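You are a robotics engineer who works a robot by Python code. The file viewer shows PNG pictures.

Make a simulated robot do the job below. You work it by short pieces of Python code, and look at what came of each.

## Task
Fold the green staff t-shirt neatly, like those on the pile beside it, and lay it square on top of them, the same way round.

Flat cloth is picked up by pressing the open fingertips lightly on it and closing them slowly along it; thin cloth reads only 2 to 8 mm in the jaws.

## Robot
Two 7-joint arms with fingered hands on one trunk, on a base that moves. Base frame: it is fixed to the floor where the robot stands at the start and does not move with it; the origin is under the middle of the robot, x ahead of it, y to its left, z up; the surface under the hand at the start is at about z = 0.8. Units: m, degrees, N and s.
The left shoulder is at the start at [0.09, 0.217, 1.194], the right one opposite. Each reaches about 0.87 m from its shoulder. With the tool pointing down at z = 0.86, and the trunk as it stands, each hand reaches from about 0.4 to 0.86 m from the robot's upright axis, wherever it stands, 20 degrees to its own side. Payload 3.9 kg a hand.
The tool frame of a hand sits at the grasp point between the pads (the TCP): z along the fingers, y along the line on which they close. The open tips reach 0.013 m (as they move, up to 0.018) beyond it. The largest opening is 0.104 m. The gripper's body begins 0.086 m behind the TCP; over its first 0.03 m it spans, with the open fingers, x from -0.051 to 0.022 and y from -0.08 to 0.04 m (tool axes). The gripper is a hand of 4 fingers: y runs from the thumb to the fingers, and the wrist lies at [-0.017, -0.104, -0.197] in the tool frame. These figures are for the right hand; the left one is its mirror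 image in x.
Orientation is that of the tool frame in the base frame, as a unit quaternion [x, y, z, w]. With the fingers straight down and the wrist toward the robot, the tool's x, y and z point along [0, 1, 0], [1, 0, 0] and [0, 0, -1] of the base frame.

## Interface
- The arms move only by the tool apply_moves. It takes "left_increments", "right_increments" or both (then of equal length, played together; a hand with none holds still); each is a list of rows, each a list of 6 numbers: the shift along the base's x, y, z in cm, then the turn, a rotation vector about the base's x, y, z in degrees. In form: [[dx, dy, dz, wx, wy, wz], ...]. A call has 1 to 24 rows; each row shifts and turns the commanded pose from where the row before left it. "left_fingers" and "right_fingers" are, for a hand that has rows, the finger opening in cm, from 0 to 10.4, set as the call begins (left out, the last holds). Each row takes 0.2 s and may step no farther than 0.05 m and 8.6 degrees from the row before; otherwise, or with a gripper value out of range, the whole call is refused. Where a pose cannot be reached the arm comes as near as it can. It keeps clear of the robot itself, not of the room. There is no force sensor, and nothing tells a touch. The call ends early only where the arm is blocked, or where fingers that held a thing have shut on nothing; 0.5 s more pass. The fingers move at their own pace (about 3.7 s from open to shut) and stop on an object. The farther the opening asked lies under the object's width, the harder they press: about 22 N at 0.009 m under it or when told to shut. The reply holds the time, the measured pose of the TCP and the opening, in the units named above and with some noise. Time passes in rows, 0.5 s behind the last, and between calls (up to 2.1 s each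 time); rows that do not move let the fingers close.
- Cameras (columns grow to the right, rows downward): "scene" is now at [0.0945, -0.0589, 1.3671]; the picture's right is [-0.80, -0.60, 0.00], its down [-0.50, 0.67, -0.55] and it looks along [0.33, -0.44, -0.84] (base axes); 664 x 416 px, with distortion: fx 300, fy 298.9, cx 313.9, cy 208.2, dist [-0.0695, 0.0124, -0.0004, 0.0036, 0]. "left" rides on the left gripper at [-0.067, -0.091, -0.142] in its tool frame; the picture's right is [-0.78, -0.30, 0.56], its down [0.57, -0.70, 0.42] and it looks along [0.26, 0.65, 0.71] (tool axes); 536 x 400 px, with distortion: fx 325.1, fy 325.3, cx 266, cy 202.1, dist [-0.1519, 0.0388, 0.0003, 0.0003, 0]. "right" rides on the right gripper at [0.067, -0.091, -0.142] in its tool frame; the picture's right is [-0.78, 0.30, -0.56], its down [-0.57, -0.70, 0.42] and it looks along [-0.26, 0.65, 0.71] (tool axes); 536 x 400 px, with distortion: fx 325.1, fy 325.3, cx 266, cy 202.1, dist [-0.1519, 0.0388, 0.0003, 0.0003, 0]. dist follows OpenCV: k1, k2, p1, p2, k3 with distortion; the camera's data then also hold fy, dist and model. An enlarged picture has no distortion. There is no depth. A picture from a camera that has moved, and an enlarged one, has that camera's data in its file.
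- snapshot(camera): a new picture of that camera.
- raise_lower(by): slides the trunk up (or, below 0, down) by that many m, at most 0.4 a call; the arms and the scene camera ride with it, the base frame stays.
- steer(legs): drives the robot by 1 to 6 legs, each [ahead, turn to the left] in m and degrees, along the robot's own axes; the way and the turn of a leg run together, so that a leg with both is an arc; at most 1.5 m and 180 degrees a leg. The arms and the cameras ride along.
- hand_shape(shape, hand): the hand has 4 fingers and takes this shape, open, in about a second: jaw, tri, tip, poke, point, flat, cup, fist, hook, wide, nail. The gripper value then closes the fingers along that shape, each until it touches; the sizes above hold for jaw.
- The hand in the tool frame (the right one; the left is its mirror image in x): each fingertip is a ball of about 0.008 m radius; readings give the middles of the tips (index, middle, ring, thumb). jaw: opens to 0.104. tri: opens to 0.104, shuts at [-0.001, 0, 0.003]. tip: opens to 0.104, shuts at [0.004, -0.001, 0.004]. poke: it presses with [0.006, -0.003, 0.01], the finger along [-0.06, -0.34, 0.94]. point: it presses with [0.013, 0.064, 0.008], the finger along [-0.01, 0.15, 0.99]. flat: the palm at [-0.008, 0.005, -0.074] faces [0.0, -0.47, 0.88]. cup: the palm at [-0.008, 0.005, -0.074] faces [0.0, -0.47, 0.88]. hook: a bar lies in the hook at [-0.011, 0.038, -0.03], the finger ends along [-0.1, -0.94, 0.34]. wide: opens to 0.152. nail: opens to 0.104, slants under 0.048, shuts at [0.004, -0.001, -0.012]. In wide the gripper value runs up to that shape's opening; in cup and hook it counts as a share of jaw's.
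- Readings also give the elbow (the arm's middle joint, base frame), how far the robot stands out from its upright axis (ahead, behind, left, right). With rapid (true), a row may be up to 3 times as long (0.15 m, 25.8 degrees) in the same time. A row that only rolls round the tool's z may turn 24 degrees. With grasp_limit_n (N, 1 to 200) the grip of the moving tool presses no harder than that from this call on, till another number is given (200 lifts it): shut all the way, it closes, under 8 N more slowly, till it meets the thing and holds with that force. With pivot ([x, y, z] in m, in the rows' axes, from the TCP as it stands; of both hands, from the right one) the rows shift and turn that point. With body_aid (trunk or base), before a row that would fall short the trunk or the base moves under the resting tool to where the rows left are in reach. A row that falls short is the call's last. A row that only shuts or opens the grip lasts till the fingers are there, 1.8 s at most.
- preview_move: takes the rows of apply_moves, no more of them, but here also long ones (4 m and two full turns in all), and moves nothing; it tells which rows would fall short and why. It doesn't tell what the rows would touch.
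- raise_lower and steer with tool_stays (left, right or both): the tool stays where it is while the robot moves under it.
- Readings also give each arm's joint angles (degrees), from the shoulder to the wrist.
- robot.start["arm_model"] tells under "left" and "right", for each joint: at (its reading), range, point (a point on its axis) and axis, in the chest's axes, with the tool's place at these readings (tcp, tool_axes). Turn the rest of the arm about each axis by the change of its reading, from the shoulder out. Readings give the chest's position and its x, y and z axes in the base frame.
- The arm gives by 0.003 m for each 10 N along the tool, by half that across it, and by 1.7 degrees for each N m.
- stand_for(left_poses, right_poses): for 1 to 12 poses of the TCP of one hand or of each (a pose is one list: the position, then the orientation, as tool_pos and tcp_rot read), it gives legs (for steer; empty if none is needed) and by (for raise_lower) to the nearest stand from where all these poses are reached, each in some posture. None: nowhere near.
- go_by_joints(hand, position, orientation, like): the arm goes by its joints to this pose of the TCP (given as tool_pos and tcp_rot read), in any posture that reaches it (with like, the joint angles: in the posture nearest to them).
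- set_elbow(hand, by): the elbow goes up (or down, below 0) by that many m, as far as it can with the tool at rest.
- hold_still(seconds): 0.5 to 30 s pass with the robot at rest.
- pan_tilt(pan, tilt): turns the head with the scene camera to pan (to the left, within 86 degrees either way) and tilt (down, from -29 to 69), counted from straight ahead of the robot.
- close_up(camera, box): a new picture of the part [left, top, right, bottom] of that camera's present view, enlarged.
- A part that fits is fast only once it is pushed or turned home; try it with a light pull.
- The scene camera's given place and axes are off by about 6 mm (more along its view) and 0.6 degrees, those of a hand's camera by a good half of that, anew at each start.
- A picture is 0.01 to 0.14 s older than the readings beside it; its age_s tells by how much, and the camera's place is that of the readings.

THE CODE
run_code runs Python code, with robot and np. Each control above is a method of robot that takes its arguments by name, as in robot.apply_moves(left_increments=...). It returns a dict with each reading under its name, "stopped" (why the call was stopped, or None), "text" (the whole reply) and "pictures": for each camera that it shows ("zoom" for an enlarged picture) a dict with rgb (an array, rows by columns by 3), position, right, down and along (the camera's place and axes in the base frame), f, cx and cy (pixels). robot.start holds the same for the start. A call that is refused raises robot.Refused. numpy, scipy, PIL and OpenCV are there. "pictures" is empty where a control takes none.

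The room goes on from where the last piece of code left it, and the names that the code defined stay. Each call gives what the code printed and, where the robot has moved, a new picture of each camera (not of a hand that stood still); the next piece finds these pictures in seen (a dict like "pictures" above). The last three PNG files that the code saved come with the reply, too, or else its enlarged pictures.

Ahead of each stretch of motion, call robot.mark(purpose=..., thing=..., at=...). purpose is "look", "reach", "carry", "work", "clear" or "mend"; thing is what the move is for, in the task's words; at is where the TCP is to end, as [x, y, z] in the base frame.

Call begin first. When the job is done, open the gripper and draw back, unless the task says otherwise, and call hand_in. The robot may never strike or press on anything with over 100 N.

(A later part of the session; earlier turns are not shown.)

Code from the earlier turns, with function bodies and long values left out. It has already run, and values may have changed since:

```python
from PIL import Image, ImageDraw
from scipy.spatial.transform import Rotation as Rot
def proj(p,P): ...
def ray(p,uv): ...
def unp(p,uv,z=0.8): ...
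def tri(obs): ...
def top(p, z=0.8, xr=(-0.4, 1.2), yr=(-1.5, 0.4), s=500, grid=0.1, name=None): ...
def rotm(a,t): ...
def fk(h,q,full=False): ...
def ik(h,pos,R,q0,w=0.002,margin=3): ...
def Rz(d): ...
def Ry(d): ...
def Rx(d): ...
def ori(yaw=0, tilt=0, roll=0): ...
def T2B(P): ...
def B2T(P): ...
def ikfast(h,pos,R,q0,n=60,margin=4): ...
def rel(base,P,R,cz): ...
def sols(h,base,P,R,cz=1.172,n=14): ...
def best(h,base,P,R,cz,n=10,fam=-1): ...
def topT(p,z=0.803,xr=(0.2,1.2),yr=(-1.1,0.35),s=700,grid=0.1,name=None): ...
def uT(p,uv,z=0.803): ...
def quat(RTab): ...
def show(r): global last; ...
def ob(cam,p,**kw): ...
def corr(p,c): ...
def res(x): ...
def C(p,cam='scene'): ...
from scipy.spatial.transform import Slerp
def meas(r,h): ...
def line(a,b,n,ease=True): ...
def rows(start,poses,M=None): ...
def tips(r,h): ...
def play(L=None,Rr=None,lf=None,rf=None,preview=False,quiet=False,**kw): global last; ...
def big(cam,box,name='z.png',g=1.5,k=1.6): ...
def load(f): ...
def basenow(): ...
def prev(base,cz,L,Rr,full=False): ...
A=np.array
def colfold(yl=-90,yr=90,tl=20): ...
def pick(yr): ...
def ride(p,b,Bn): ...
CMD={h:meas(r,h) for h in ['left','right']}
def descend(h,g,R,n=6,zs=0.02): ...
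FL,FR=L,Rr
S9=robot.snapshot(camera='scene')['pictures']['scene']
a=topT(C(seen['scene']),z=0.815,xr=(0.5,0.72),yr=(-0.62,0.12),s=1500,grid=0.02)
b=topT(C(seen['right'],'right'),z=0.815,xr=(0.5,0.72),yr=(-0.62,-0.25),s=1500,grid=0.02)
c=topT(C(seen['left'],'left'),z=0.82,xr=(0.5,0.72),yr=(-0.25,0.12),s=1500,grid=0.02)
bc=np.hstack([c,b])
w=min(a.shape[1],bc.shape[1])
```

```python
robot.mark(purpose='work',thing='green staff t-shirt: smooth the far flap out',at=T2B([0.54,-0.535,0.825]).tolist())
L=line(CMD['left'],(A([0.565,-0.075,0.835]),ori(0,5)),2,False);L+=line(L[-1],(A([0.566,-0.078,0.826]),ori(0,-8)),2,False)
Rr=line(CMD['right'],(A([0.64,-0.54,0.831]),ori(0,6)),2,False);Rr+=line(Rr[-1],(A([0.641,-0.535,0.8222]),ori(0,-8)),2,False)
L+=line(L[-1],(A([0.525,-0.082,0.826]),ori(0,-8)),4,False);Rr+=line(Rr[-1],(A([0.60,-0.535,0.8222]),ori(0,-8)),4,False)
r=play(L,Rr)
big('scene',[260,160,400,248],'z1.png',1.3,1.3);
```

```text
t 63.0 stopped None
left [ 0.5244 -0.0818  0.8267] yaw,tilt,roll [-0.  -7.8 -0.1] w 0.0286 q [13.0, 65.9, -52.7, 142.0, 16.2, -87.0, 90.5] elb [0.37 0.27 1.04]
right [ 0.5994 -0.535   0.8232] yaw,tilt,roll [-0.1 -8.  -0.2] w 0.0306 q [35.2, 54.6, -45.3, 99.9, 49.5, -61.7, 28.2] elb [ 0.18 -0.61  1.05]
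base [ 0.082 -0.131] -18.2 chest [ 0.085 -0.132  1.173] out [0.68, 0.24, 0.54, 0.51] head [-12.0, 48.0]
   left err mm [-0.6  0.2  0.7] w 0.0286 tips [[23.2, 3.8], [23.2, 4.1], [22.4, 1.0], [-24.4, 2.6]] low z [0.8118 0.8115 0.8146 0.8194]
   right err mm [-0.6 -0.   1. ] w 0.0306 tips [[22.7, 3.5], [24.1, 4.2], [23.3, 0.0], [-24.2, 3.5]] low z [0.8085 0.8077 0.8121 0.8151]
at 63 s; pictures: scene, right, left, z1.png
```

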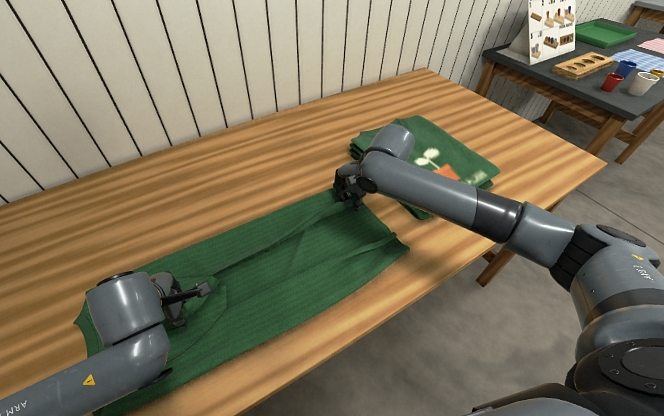

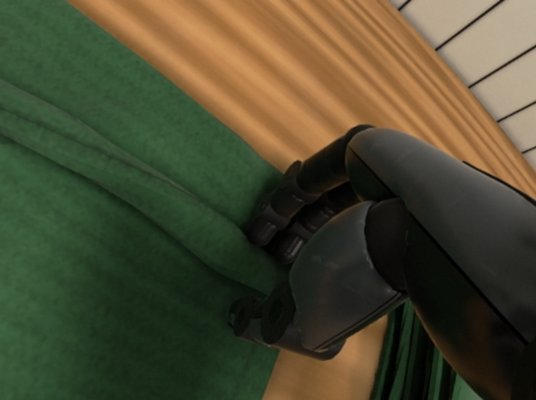

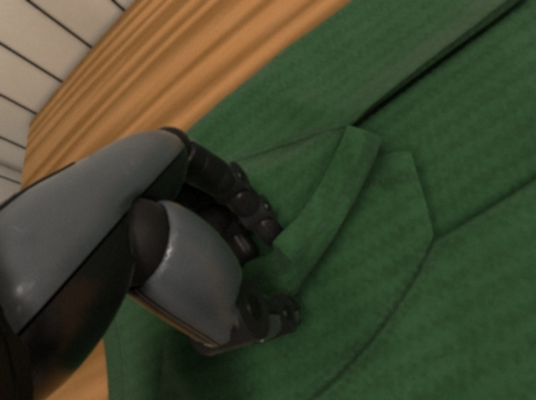

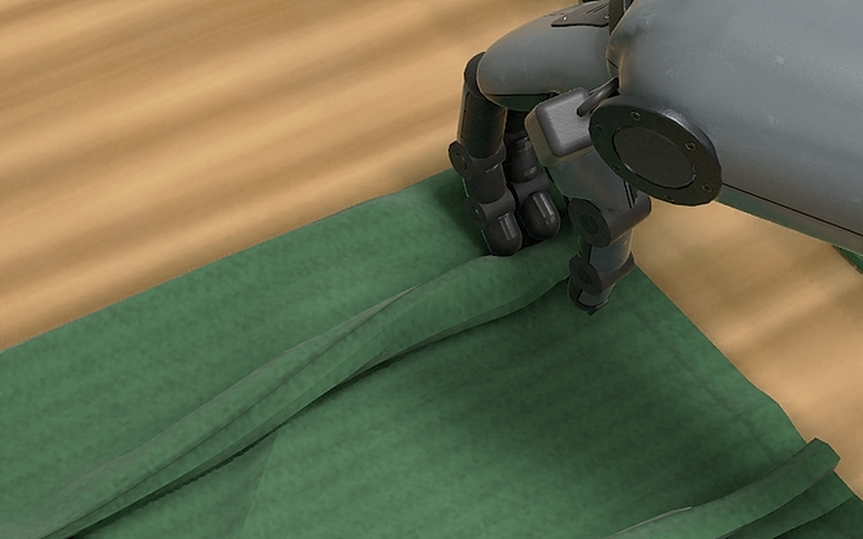

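```python
L=line(CMD['left'],(A([0.465,-0.088,0.8305]),ori(0,-24)),6,False);Rr=line(CMD['right'],(A([0.54,-0.535,0.8225]),ori(0,-14)),6,False)
L+=line(L[-1],(A([0.465,-0.085,0.875]),ori(0,-28)),2,False);Rr+=line(Rr[-1],(A([0.525,-0.53,0.87]),ori(0,-14)),2,False)
play(L,Rr,preview=True)
r=play(L,Rr)
big('scene',[240,160,400,260],'z1.png',1.3,1.3);big('scene',[70,240,270,365],'z2.png',1.3,1.3);
```

```text
left hand would fall short: row 8 (row 8: joint 4, 6 at its end (1 is at the shoulder); short by 0.018 m and 1.0 degrees; another posture of the arm reaches the last pose; with body_aid the robot looks for a place from which the rows are in reach)
left fingertips at the last pose, as now bent (base frame): [[0.409, -0.273, 0.861], [0.417, -0.255, 0.861], [0.426, -0.237, 0.864], [0.374, -0.249, 0.884]]
right fingertips at the last pose, as now bent (base frame): [[0.302, -0.691, 0.862], [0.294, -0.71, 0.862], [0.287, -0.729, 0.866], [0.256, -0.682, 0.874]]
t 65.2 stopped None
left [ 0.4652 -0.0852  0.8581] yaw,tilt,roll [  0.  -26.6   0.1] w 0.0286 q [-0.4, 35.4, -30.2, 143.7, 23.6, -115.1, 67.2] elb [0.29 0.2  0.93]
right [ 0.5242 -0.5293  0.8711] yaw,tilt,roll [ -0.3 -13.9  -0.4] w 0.0307 q [30.2, 66.4, -39.1, 116.8, 57.4, -71.1, 32.2] elb [ 0.13 -0.64  1.08]
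base [ 0.082 -0.131] -18.2 chest [ 0.085 -0.132  1.173] out [0.61, 0.24, 0.46, 0.54] head [-12.0, 48.0]
   left err mm [  0.2  -0.2 -16.9] w 0.0286 tips [[23.2, 3.8], [23.2, 4.1], [22.4, 1.0], [-24.4, 2.6]] low z [0.8363 0.8361 0.8392 0.8587]
   right err mm [-0.8  0.7  1.1] w 0.0307 tips [[22.7, 3.5], [24.1, 4.2], [23.3, 0.0], [-24.2, 3.5]] low z [0.8542 0.8533 0.8577 0.8655]
at 65 s; pictures: scene, right, left, z1.png, z2.png
```

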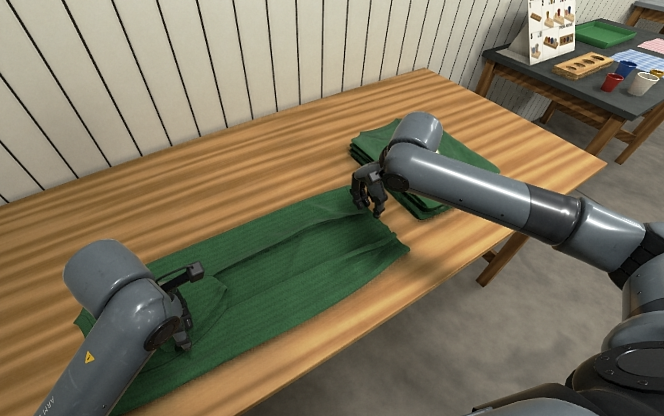

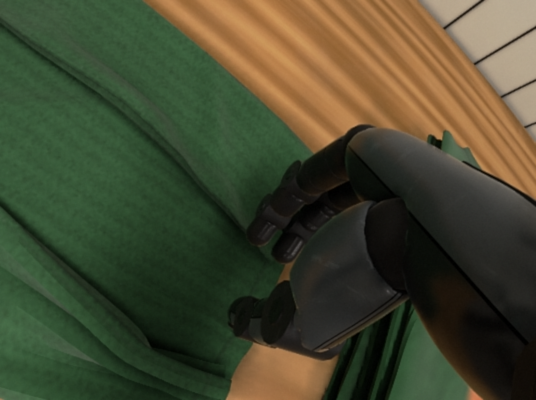

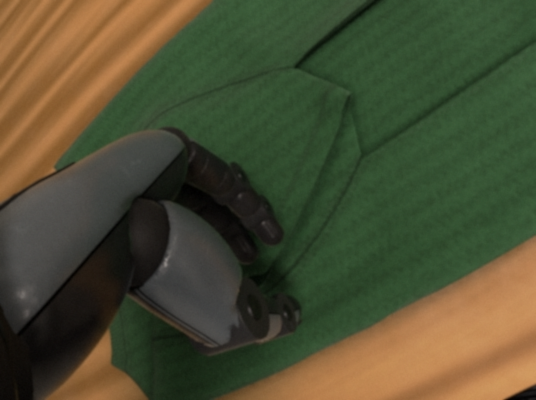

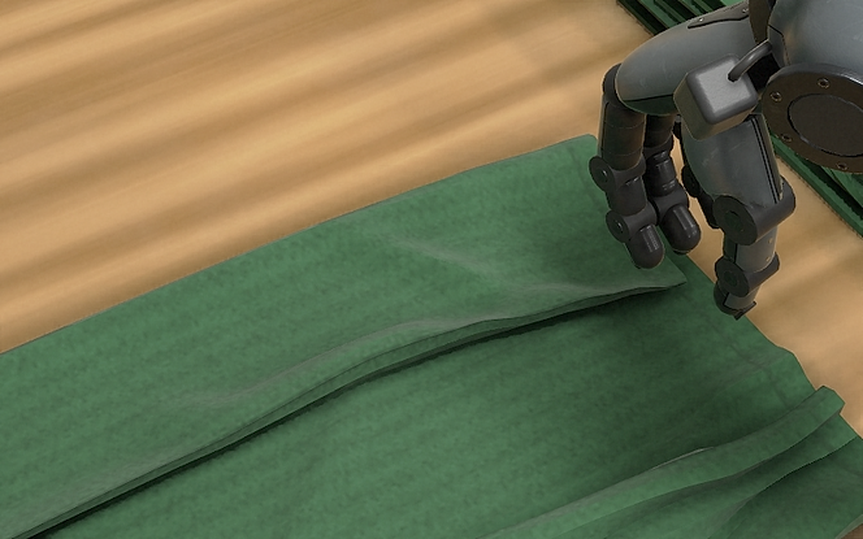

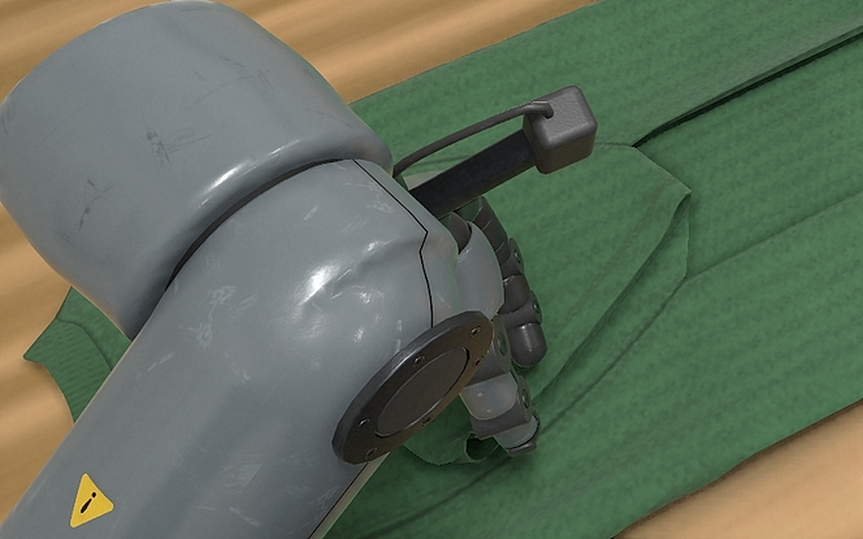

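```python
CMD['left']=meas(last,'left')
def hemfold():
    L=[(A([0.55,-0.2,0.90]),ori(-45,-10)),(A([0.635,-0.537,0.87]),ori(-90)),(A([0.635,-0.537,0.812]),ori(-90)),(A([0.637,-0.39,0.98]),ori(-90)),(A([0.64,-0.22,1.05]),ori(-90)),(A([0.643,-0.07,0.98]),ori(-90)),(A([0.645,0.052,0.84]),ori(-90,10))]
    Rr=[(A([0.48,-0.53,0.89]),ori(45)),(A([0.45,-0.537,0.87]),ori(90)),(A([0.45,-0.537,0.812]),ori(90)),(A([0.452,-0.39,0.98]),ori(90)),(A([0.455,-0.22,1.05]),ori(90)),(A([0.458,-0.07,0.98]),ori(90)),(A([0.46,0.052,0.84]),ori(90,0))]
    return L,Rr
b,cz=basenow();print(b,cz)
for hd in [-18.2,-25,-30]:
    for z in [1.172,1.23]:
        print(hd,z,prev((b[0],b[1],hd),z,*hemfold())[:420])
```

```text
(np.float64(0.08546020216236502), np.float64(-0.13156273730189602), -18.2) 1.1727
-18.2 1.172 left hand would fall short: row 3 (row 3: the arm is stretched; short by 0.056 m and 0.0 degrees; another posture of the arm reaches the last pose; with body_aid the robot looks for a place from which the rows are in reach)
-18.2 1.23 left hand would fall short: row 2, 3 (row 2: the arm is stretched; short by 0.014 m and 2.0 degrees; another posture of the arm reaches the last pose; with body_aid the robot looks for a place from which the rows are in reach)
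-25 1.172 every row is in reach
-25 1.23 left hand would fall short: row 3 (row 3: the arm is stretched; short by 0.014 m and 0.0 degrees; another posture of the arm reaches the last pose; with body_aid the robot looks for a place from which the rows are in reach)
-30 1.172 every row is in reach
-30 1.23 every row is in reach
at 65 s; pictures: scene
```

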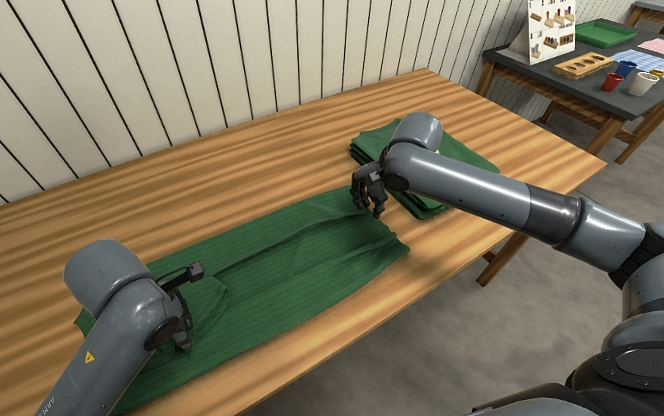

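```python
from scipy.interpolate import CubicSpline
from scipy.spatial.transform import RotationSpline
def spline(start,way,n,ts=None,ease=0.5):
    P=A([start[0]]+[w[0] for w in way]);Rs=Rot.from_matrix([start[1]]+[w[1] for w in way])
    if ts is None:
        d=np.linalg.norm(np.diff(P,axis=0),axis=1)+0.25*(Rs[1:]*Rs[:-1].inv()).magnitude();ts=np.r_[0,np.cumsum(d)]/d.sum()
    from scipy.interpolate import PchipInterpolator
    cp=PchipInterpolator(ts,P);sl=Slerp(ts,Rs)
    s=np.arange(1,n+1)/n;s=np.clip((1-ease)*s+ease*(3*s*s-2*s**3),0,ts[-1])
    return [(cp(t),sl(t).as_matrix()) for t in s]
def chk(h,P):
    R_=A(rows(CMD[h],P));return round(np.linalg.norm(R_[:,:3],axis=1).max(),1),round(np.linalg.norm(R_[:,3:],axis=1).max(),1)
Bn=(b[0],b[1],-28.2)
tL=ride([0.635,-0.525,0.885],Bn,b);tR=ride([0.452,-0.535,0.885],Bn,b);print(tL,tR)
L=spline(CMD['left'],[(A([0.54,-0.13,0.89]),ori(-18,-15)),(tL,ori(-80))],16)
Rr=spline(CMD['right'],[(A([0.51,-0.52,0.885]),ori(30,-8)),(tR,ori(100))],16)
print(chk('left',L),chk('right',Rr))
r=play(L,Rr,preview=True)
if 'every row' in r['text']:
    robot.mark(purpose='reach',thing='green staff t-shirt, both hem corners',at=T2B([0.635,-0.535,0.885]).tolist())
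    r=play(L,Rr,5.0,5.0)
    r=robot.steer(legs=[[0,-10]]);show(r)
    CMD={h:meas(r,h) for h in ['left','right']}
```

```text
[ 0.69497092 -0.42359622  0.885     ] [ 0.51648758 -0.46522191  0.885     ]
(np.float64(3.3), np.float64(6.5)) (np.float64(0.6), np.float64(7.9))
every row is in reach
left fingertips at the last pose, as now bent (base frame): [[0.462, -0.681, 0.881], [0.482, -0.685, 0.881], [0.501, -0.69, 0.884], [0.481, -0.637, 0.882]]
right fingertips at the last pose, as now bent (base frame): [[0.292, -0.604, 0.882], [0.312, -0.608, 0.882], [0.331, -0.613, 0.886], [0.29, -0.652, 0.883]]
t 68.9 stopped None
left [ 0.6949 -0.4243  0.8854] yaw,tilt,roll [-80.1  -0.1  -0.4] w 0.0483 q [59.8, 11.3, -41.7, 63.9, 57.8, -64.9, -15.4] elb [ 0.48 -0.04  1.05]
right [ 0.5157 -0.4648  0.8862] yaw,tilt,roll [99.9 -0.   0. ] w 0.0491 q [42.9, 55.5, -37.6, 97.8, 105.4, -90.3, -75.3] elb [ 0.2  -0.62  1.08]
base [ 0.082 -0.131] -18.2 chest [ 0.086 -0.132  1.173] out [0.74, 0.24, 0.29, 0.5] head [-12.0, 48.0]
   left err mm [-0.1 -0.7  0.4] w 0.0483 tips [[32.3, 4.1], [32.6, 3.6], [33.1, 0.5], [-33.4, 3.6]] low z [0.8733 0.8737 0.8767 0.8738]
   right err mm [-0.8  0.4  1.2] w 0.0491 tips [[31.9, 3.9], [32.7, 4.1], [33.0, -0.5], [-33.8, 3.0]] low z [0.8743 0.8741 0.8787 0.8752]
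t 70.4 stopped None
left [ 0.6343 -0.526   0.8856] yaw,tilt,roll [-90.    0.   -0.2] w 0.0483 q [59.7, 11.3, -41.7, 64.0, 57.6, -64.8, -15.2] elb [ 0.49 -0.11  1.05]
right [ 0.4514 -0.5354  0.8862] yaw,tilt,roll [89.8 -0.   0. ] w 0.0491 q [43.0, 55.4, -37.6, 97.6, 105.4, -90.4, -75.3] elb [ 0.12 -0.63  1.08]
base [ 0.086 -0.134] -28.2 chest [ 0.085 -0.133  1.173] out [0.74, 0.24, 0.29, 0.5] head [-12.0, 48.0]
at 70 s; pictures: scene, right, left
```

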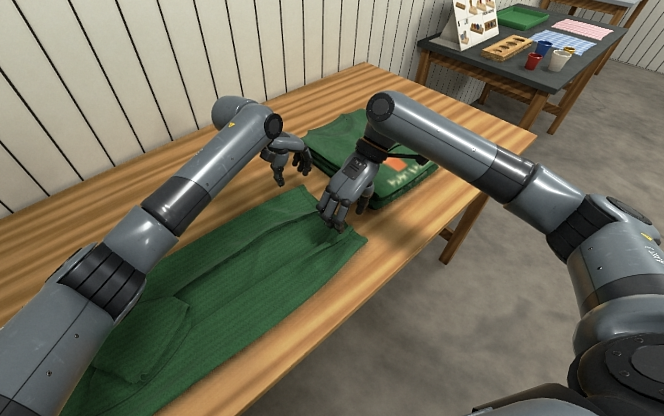

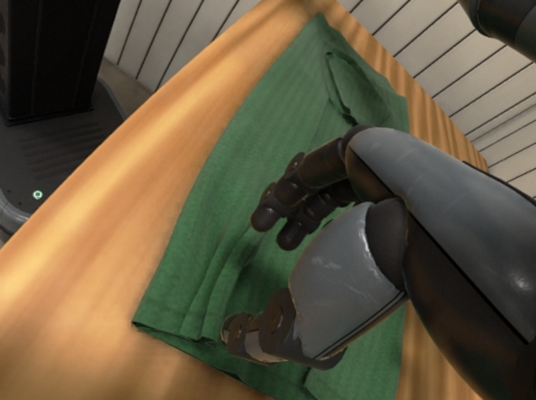

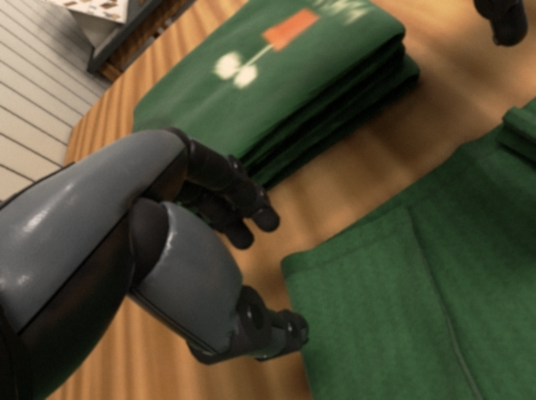

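```python
S10=dict(seen)
kw=dict(z=0.81,xr=(0.38,0.72),yr=(-0.64,-0.40),s=2000,grid=0.02)
im=np.hstack([topT(C(S10['left'],'left'),**kw),topT(C(S10['right'],'right'),**kw),topT(C(S10['scene']),**kw)])
Image.fromarray(np.clip(im*1.5,0,255).astype(np.uint8)).save('top2.png')
big('right',[110,230,330,400],'z1.png',1.4,1.4);big('right',[270,0,420,140],'z2.png',1.4,1.2);
```

```text
at 70 s; pictures: top2.png, z1.png, z2.png
```

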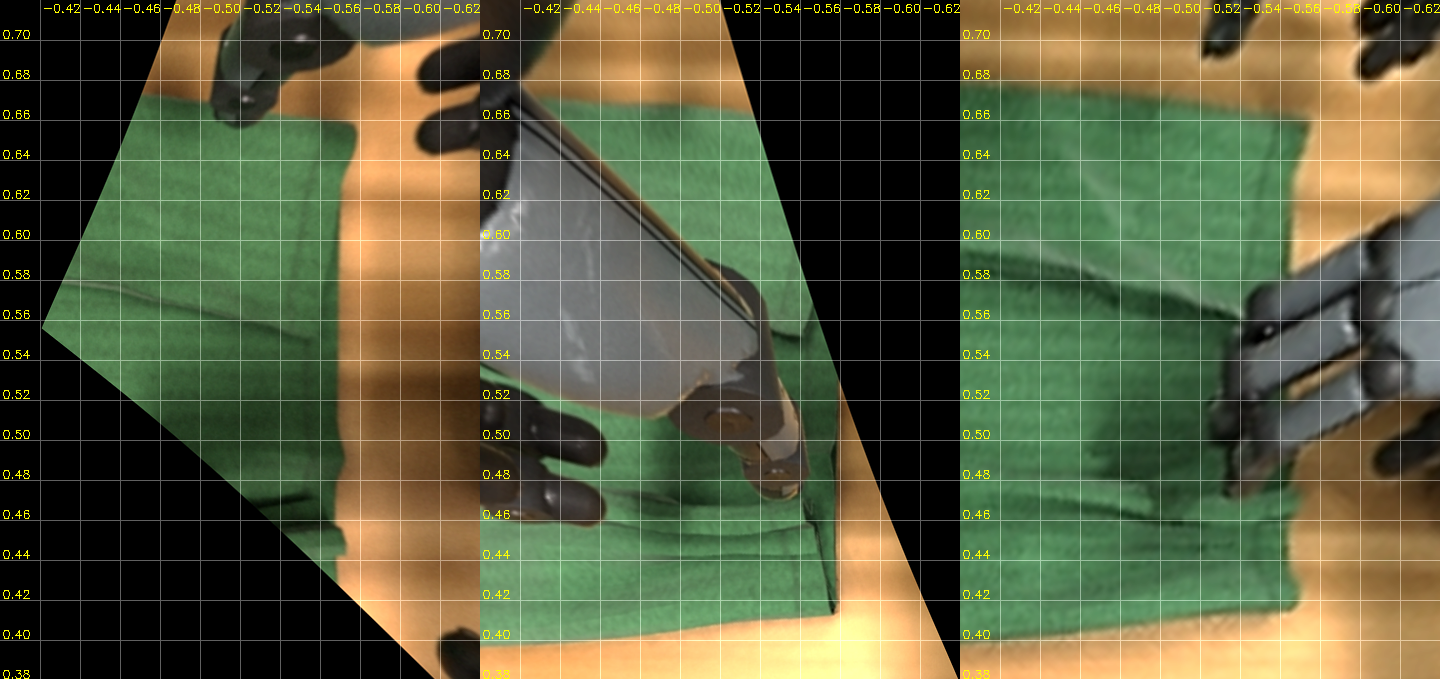

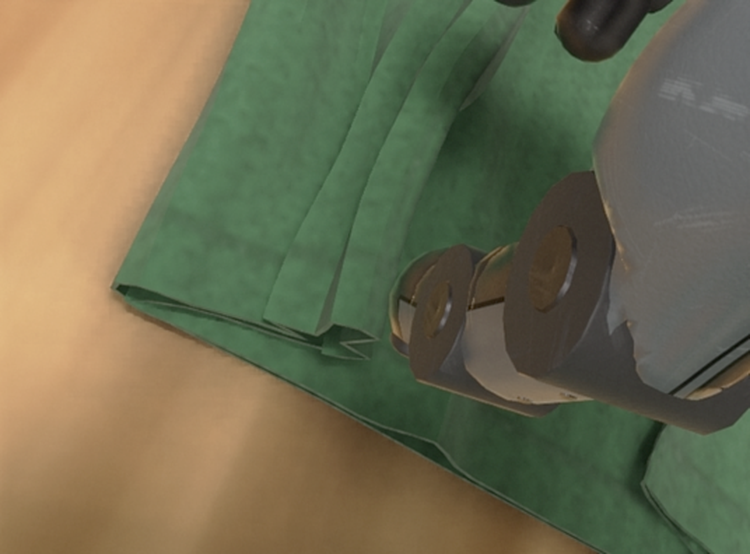

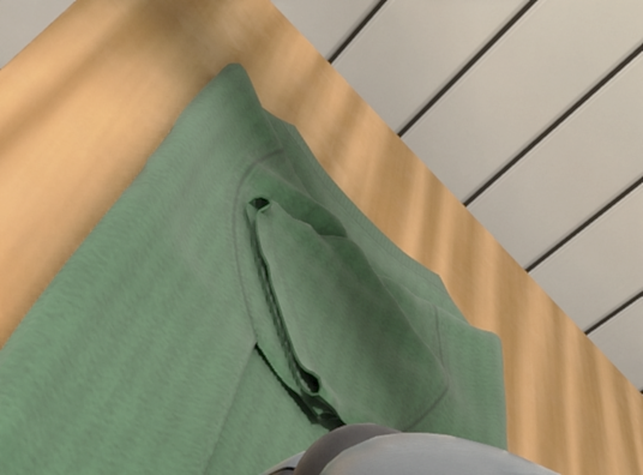

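```python
gL=A([0.628,-0.535,0.8135]);gR=A([0.441,-0.532,0.8135])
r=play(descend('left',gL,ori(-90,0.5),6),descend('right',gR,ori(90,1),6))
```

```text
t 72.0 stopped None
left [ 0.6282 -0.5343  0.8156] yaw,tilt,roll [-90.    0.5   0.2] w 0.0486 q [57.5, 6.6, -44.3, 54.5, 56.7, -56.2, -20.2] elb [ 0.47 -0.12  1.03]
right [ 0.4413 -0.5312  0.816 ] yaw,tilt,roll [89.8  0.6 -0.1] w 0.0494 q [37.7, 52.5, -40.6, 94.6, 100.7, -85.7, -80.9] elb [ 0.11 -0.62  1.05]
base [ 0.086 -0.134] -28.2 chest [ 0.084 -0.131  1.173] out [0.74, 0.24, 0.29, 0.5] head [-12.0, 48.0]
   left err mm [0.2 0.7 2.1] w 0.0486 tips [[32.3, 4.1], [32.6, 3.6], [33.1, 0.5], [-33.4, 3.6]] low z [0.8038 0.8043 0.8075 0.8037]
   right err mm [0.3 0.8 2.5] w 0.0494 tips [[31.9, 3.9], [31.5, 3.7], [33.0, -0.5], [-33.7, 2.9]] low z [0.8044 0.8047 0.8089 0.8047]
at 72 s; pictures: scene, right, left
```

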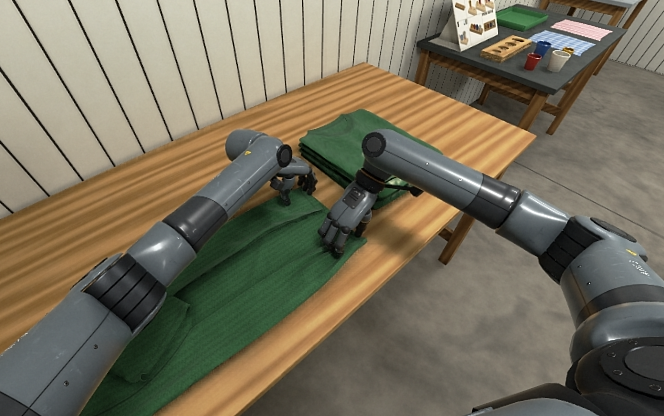

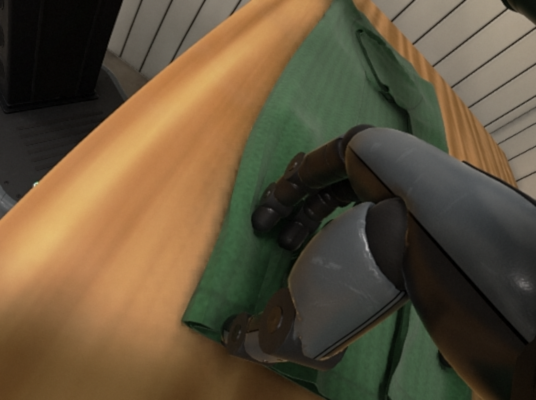

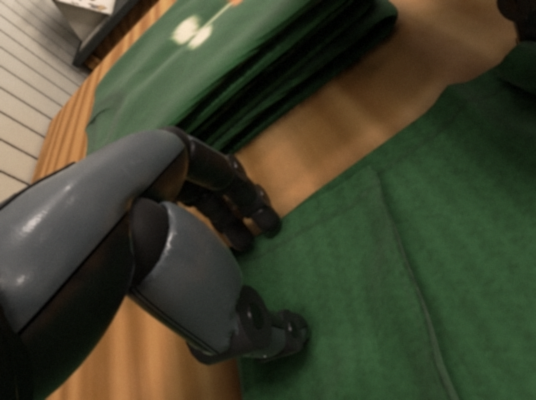

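```python
robot.mark(purpose='work',thing='green staff t-shirt: pinch both hem corners',at=T2B([0.628,-0.514,0.812]).tolist())
L=[(A([0.628,-0.535+min(0.021,0.0027*(i+1)),0.812]),ori(-90,0.5)) for i in range(10)]
Rr=[(A([0.441,-0.532+min(0.021,0.0027*(i+1)),0.8123]),ori(90,1)) for i in range(10)]
r=play(L,Rr,0,0,grasp_limit_n=12)
big('right',[150,170,370,370],'z1.png',1.4,1.2);big('left',[150,170,370,370],'z2.png',1.4,1.2);
```

```text
t 74.5 stopped None
left [ 0.6267 -0.5146  0.816 ] yaw,tilt,roll [-90.2   0.5   0.2] w 0.0 q [53.5, 10.2, -43.9, 62.3, 55.1, -58.1, -18.4] elb [ 0.48 -0.1   1.02]
right [ 0.4412 -0.5088  0.816 ] yaw,tilt,roll [90.1  1.  -0.3] w 0.0019 q [37.0, 51.9, -41.1, 97.7, 100.0, -84.3, -78.4] elb [ 0.11 -0.62  1.04]
base [ 0.086 -0.134] -28.2 chest [ 0.084 -0.131  1.173] out [0.72, 0.24, 0.29, 0.5] head [-12.0, 48.0]
   left err mm [-1.3 -0.6  4. ] w 0.0 tips [[5.8, 5.2], [5.8, 5.0], [1.2, 1.2], [-12.5, 4.9]] low z [0.8028 0.8031 0.8069 0.803 ]
   right err mm [0.2 2.2 3.7] w 0.0019 tips [[2.8, 4.5], [8.6, 4.1], [0.9, 1.2], [-18.9, 3.0]] low z [0.8035 0.8041 0.807  0.8047]
at 75 s; pictures: scene, right, left, z1.png, z2.png
```

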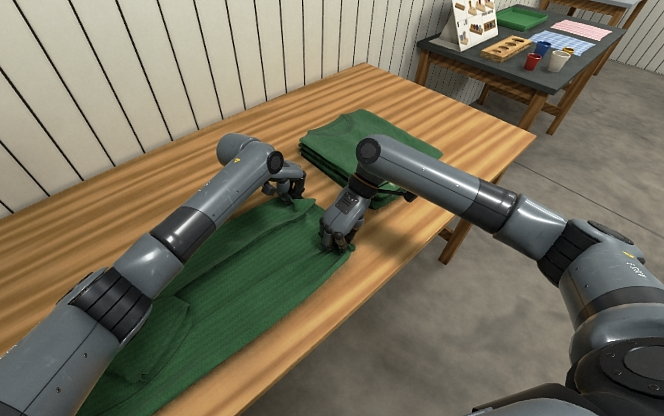

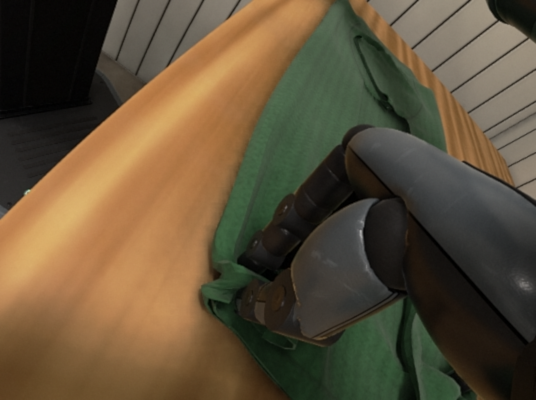

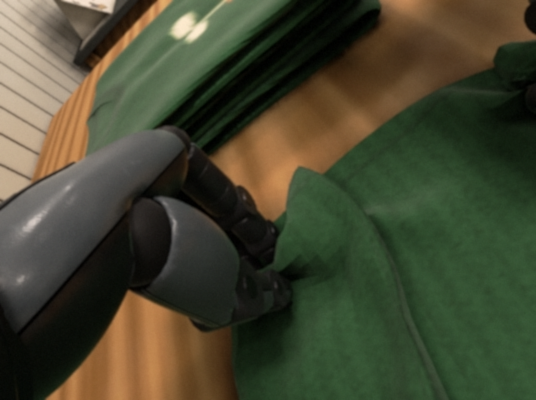

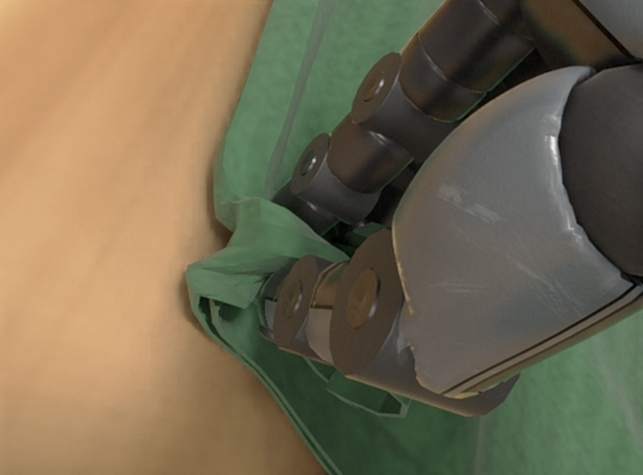

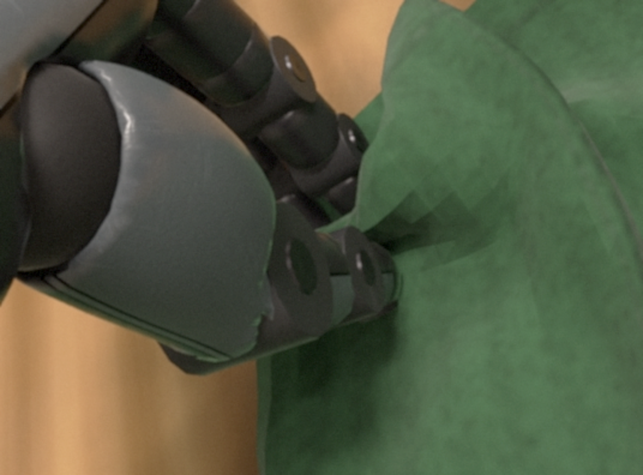

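```python
n=22
FL=[];FR=[]
for i in range(1,n+1):
    s=i/n;s=0.6*s+0.4*(3*s*s-2*s**3)
    z=0.816+0.035*s+0.215*np.sin(np.pi*s)
    FL.append((A([0.628+0.014*s,-0.514+(0.040+0.514)*s,z]),ori(-90,0.5+12*s)))
    FR.append((A([0.441+0.012*s,-0.511+(0.043+0.511)*s,z]),ori(90,1-6*s)))
print(chk('left',FL),chk('right',FR))
r=play(FL,FR,preview=True)
robot.mark(purpose='work',thing='green staff t-shirt: fold it in half, hem to collar',at=T2B(FL[-1][0]).tolist())
if 'every row' in r['text']: r=play(FL[:6],FR[:6])
```

```text
(np.float64(3.8), np.float64(0.7)) (np.float64(3.8), np.float64(0.3))
every row is in reach
left fingertips at the last pose, as now bent (base frame): [[0.598, -0.216, 0.847], [0.615, -0.222, 0.848], [0.634, -0.224, 0.85], [0.612, -0.202, 0.844]]
right fingertips at the last pose, as now bent (base frame): [[0.428, -0.132, 0.847], [0.447, -0.133, 0.847], [0.462, -0.146, 0.85], [0.429, -0.151, 0.849]]
t 79.4 stopped None
left [ 0.6315 -0.3819  0.9695] yaw,tilt,roll [-89.8   3.4   0.1] w 0.0 q [43.1, 32.3, -28.3, 103.6, 62.3, -79.1, -9.4] elb [0.51 0.02 1.02]
right [ 0.4444 -0.3786  0.9699] yaw,tilt,roll [89.8 -0.6 -0. ] w 0.0 q [48.8, 50.5, -38.1, 119.6, 104.0, -86.2, -46.7] elb [ 0.15 -0.62  1.08]
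base [ 0.086 -0.134] -28.2 chest [ 0.086 -0.132  1.172] out [0.66, 0.24, 0.41, 0.48] head [-12.0, 48.0]
   left err mm [ 0.2  1.  -0.3] w 0.0 tips [[5.8, 5.2], [6.2, 3.0], [1.2, 1.2], [-11.6, 4.5]] low z [0.9566 0.9589 0.9604 0.9563]
   right err mm [0.6 1.3 0.1] w 0.0 tips [[1.9, 4.0], [6.4, 4.1], [0.9, 1.2], [-15.8, 4.0]] low z [0.9579 0.9577 0.9607 0.9581]
at 79 s; pictures: scene, right, left
```

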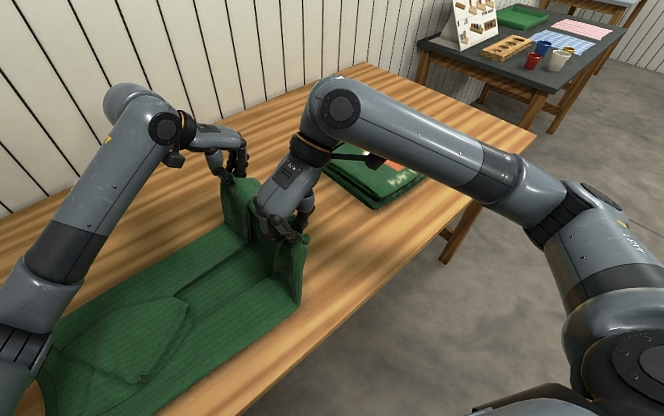

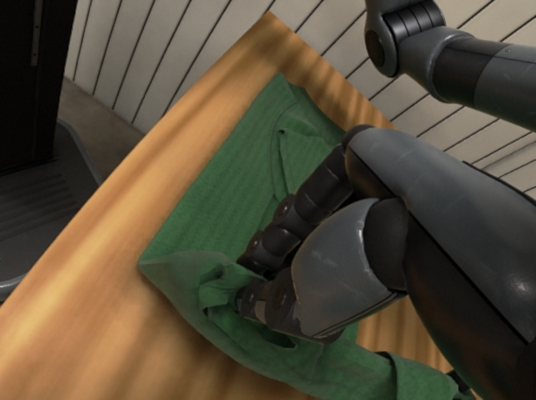

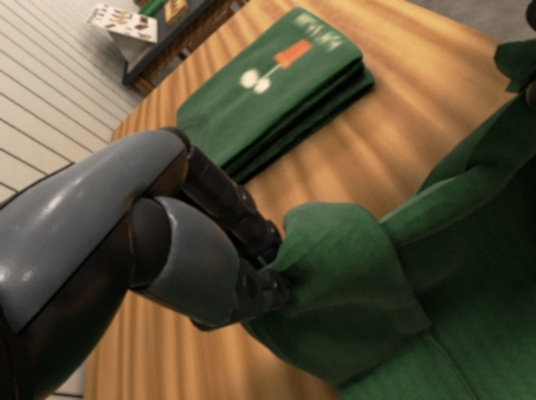

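```python
big('scene',[190,160,350,310],'z1.png',1.4,1.8);big('right',[120,220,500,400],'z2.png',1.4,1.8);
```

```text
at 80 s; pictures: z1.png, z2.png
```

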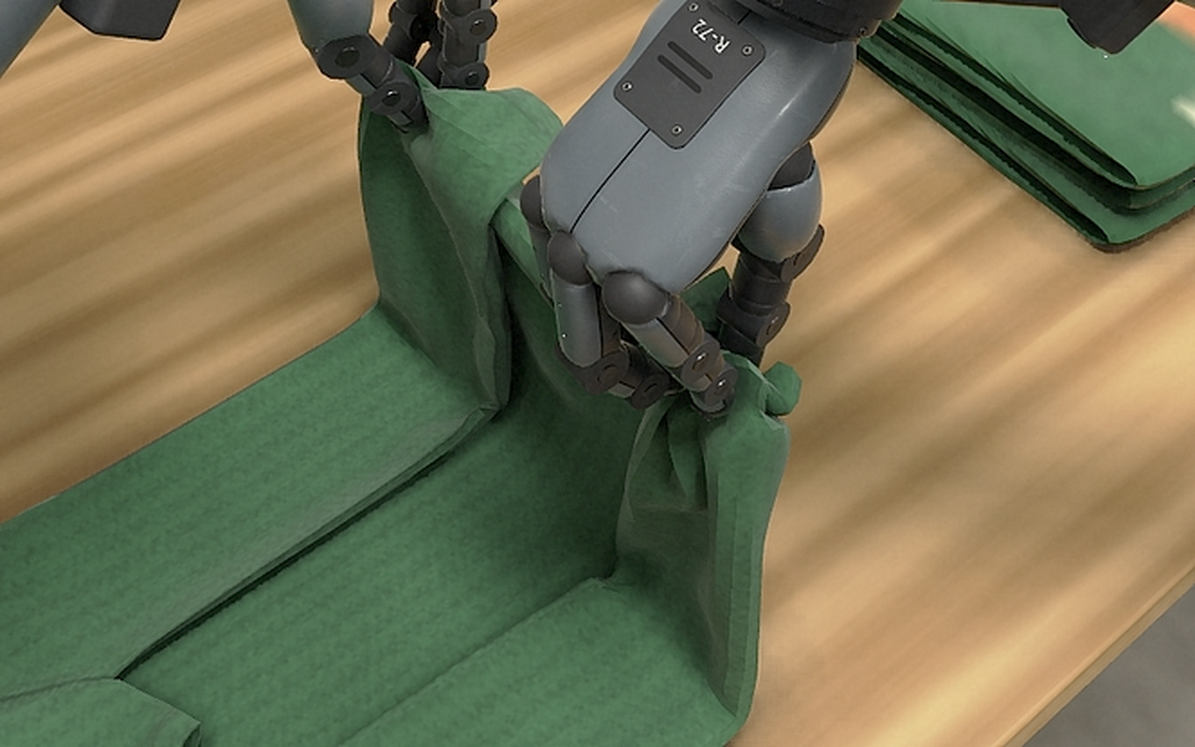

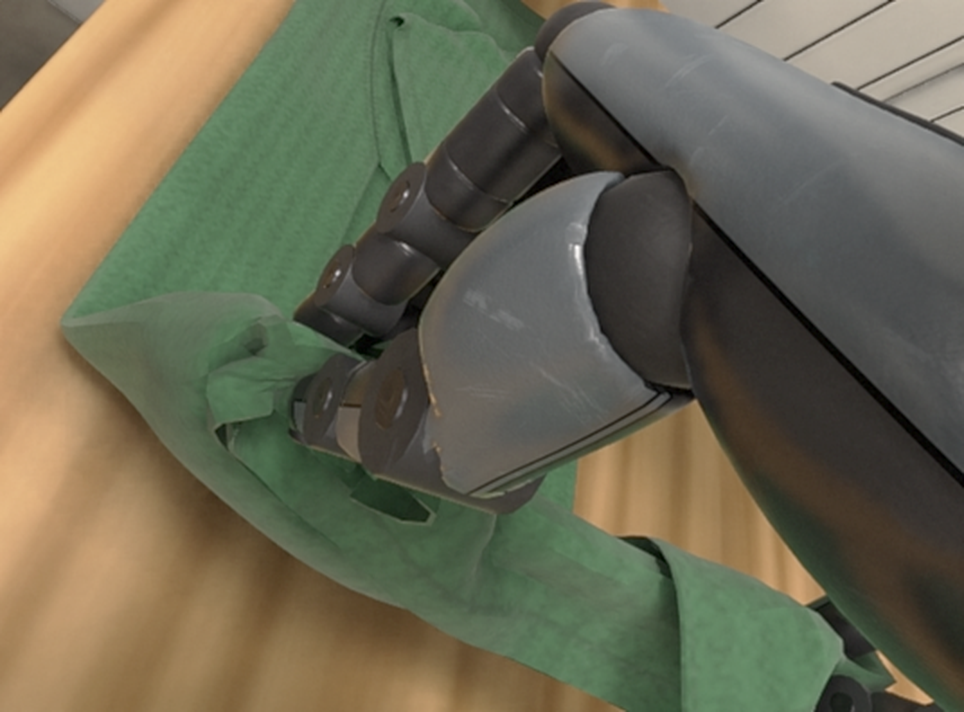

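```python
L=[(p+[0.004*min(1,(i+1)/6),0,0],R) for i,(p,R) in enumerate(FL[6:])];Rr=[(p-[0.004*min(1,(i+1)/6),0,0],R) for i,(p,R) in enumerate(FR[6:])]
r=play(L,Rr)
S11=robot.snapshot(camera='scene')['pictures']['scene']
topT(C(S11),z=0.81,xr=(0.25,1.0),s=800,yr=(-1.0,0.25),grid=0.05,name='top.png');
```

```text
t 83.9 stopped None
left [0.6462 0.0404 0.8511] yaw,tilt,roll [-89.8  12.2  -0.3] w 0.0 q [-12.3, 40.6, 28.0, 108.5, 91.4, -91.3, -63.6] elb [0.32 0.22 0.96]
right [0.4501 0.0449 0.851 ] yaw,tilt,roll [89.9 -4.9  0.2] w 0.0 q [82.9, -7.8, -85.6, 88.1, 81.0, -49.4, -7.7] elb [ 0.34 -0.37  1.12]
base [ 0.086 -0.134] -28.2 chest [ 0.085 -0.132  1.174] out [0.46, 0.24, 0.6, 0.3] head [-12.0, 48.0]
   left err mm [0.2 0.4 0.1] w 0.0 tips [[5.8, 5.2], [6.2, 3.0], [1.2, 1.2], [-11.6, 4.5]] low z [0.8393 0.8414 0.8421 0.8362]
   right err mm [1.1 1.9 0. ] w 0.0 tips [[1.9, 4.0], [6.4, 4.1], [0.9, 1.2], [-15.8, 4.0]] low z [0.8389 0.8383 0.8416 0.8404]
at 84 s; pictures: scene, right, left, top.png
```

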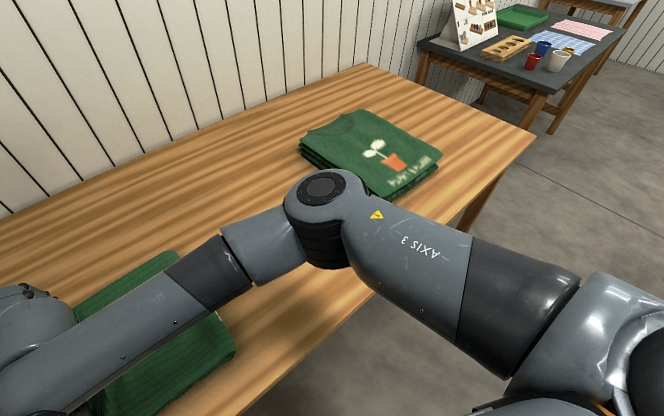

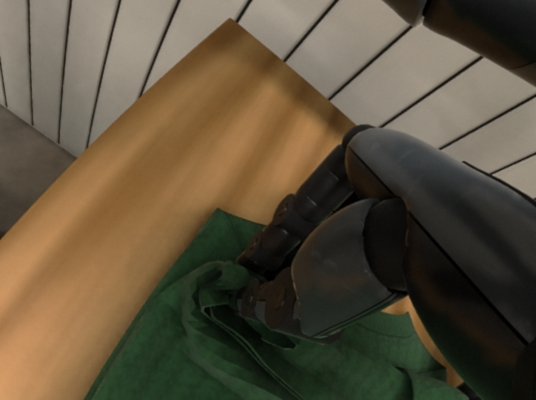

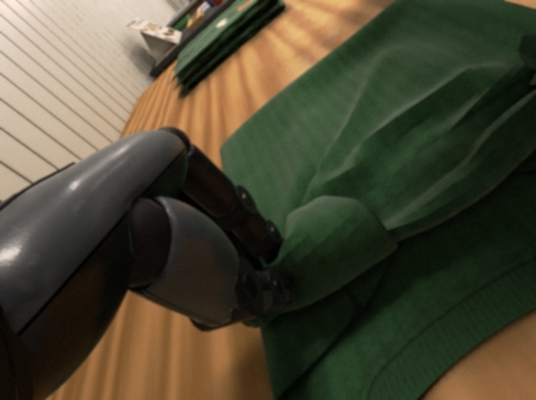

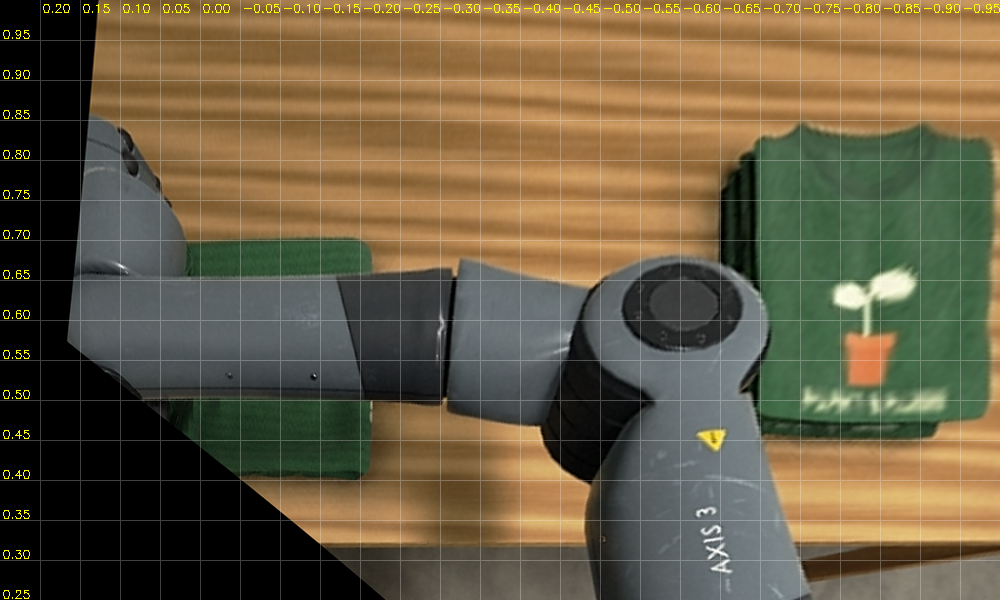

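```python
robot.mark(purpose='clear',thing='green staff t-shirt: let the hem go',at=T2B([0.646,0.04,0.837]).tolist())
r=play(line(CMD['left'],(A([0.646,0.040,0.838]),ori(-90,12)),5),line(CMD['right'],(A([0.449,0.043,0.836]),ori(90,-5)),5),3.5,3.5)
r=robot.pan_tilt(pan=15,tilt=55);show(r)
```

```text
t 86.3 stopped None
left [0.6461 0.0409 0.8386] yaw,tilt,roll [-89.8  12.2  -0.3] w 0.0334 q [-12.5, 40.0, 27.1, 107.4, 90.7, -90.6, -65.1] elb [0.32 0.22 0.96]
right [0.4489 0.0436 0.8364] yaw,tilt,roll [90. -5.  0.] w 0.0334 q [85.2, -7.9, -88.9, 87.5, 83.0, -45.2, -7.4] elb [ 0.34 -0.36  1.13]
base [ 0.086 -0.134] -28.2 chest [ 0.085 -0.132  1.173] out [0.48, 0.24, 0.61, 0.3] head [-12.0, 48.0]
   left err mm [0.1 0.9 0.6] w 0.0334 tips [[26.3, 3.8], [24.3, 4.1], [23.9, -0.6], [-25.6, 2.5]] low z [0.8325 0.8317 0.8361 0.8227]
   right err mm [-0.1  0.6  0.4] w 0.0334 tips [[25.7, 4.1], [24.7, 4.2], [25.5, 0.1], [-26.5, 2.5]] low z [0.8221 0.822  0.826  0.8282]
t 87.6 stopped None
left [0.6461 0.041  0.8386] yaw,tilt,roll [-89.8  12.2  -0.3] w 0.0334 q [-12.5, 40.0, 27.1, 107.4, 90.7, -90.6, -65.1] elb [0.32 0.22 0.96]
right [0.4491 0.0436 0.8365] yaw,tilt,roll [89.9 -4.9  0.2] w 0.0334 q [85.2, -7.9, -88.9, 87.5, 83.1, -45.2, -7.4] elb [ 0.34 -0.36  1.13]
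base [ 0.086 -0.134] -28.2 chest [ 0.085 -0.132  1.173] out [0.48, 0.24, 0.61, 0.3] head [15.0, 55.1]
at 88 s; pictures: scene, right, left
```

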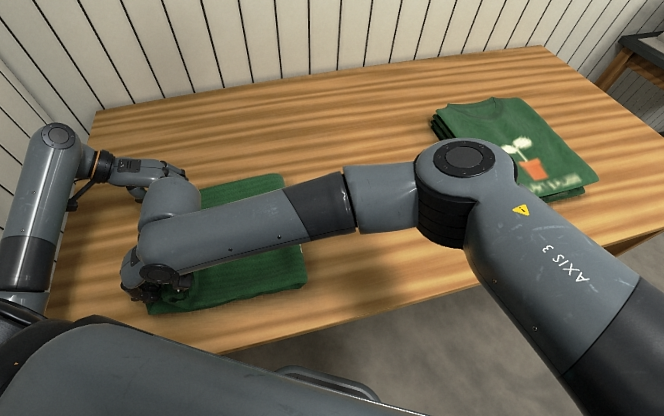

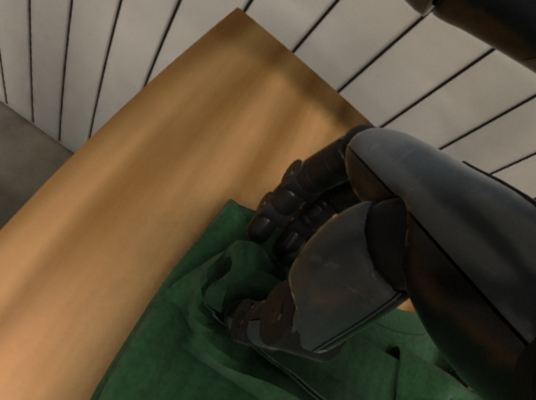

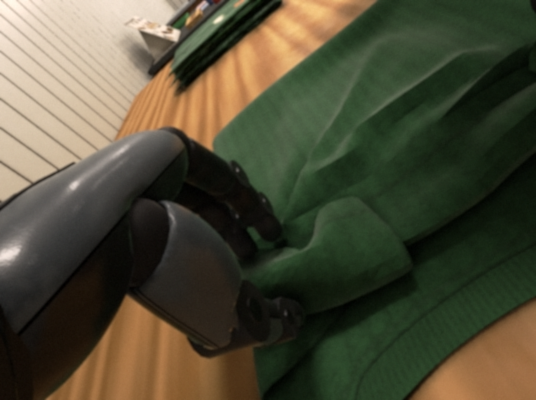

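```python
S12=dict(seen)
kw=dict(z=0.825,xr=(0.38,0.72),yr=(-0.10,0.16),s=1800,grid=0.02)
im=np.hstack([topT(C(S12['left'],'left'),**kw),topT(C(S12['right'],'right'),**kw),topT(C(S12['scene']),**kw)])
Image.fromarray(np.clip(255*(im/255.)**0.6,0,255).astype(np.uint8)).save('top2.png')
big('right',[120,190,480,400],'z1.png',1.7,1.8);big('scene',[110,240,250,325],'z2.png',1.6,1.4);
```

```text
at 89 s; pictures: top2.png, z1.png, z2.png
```

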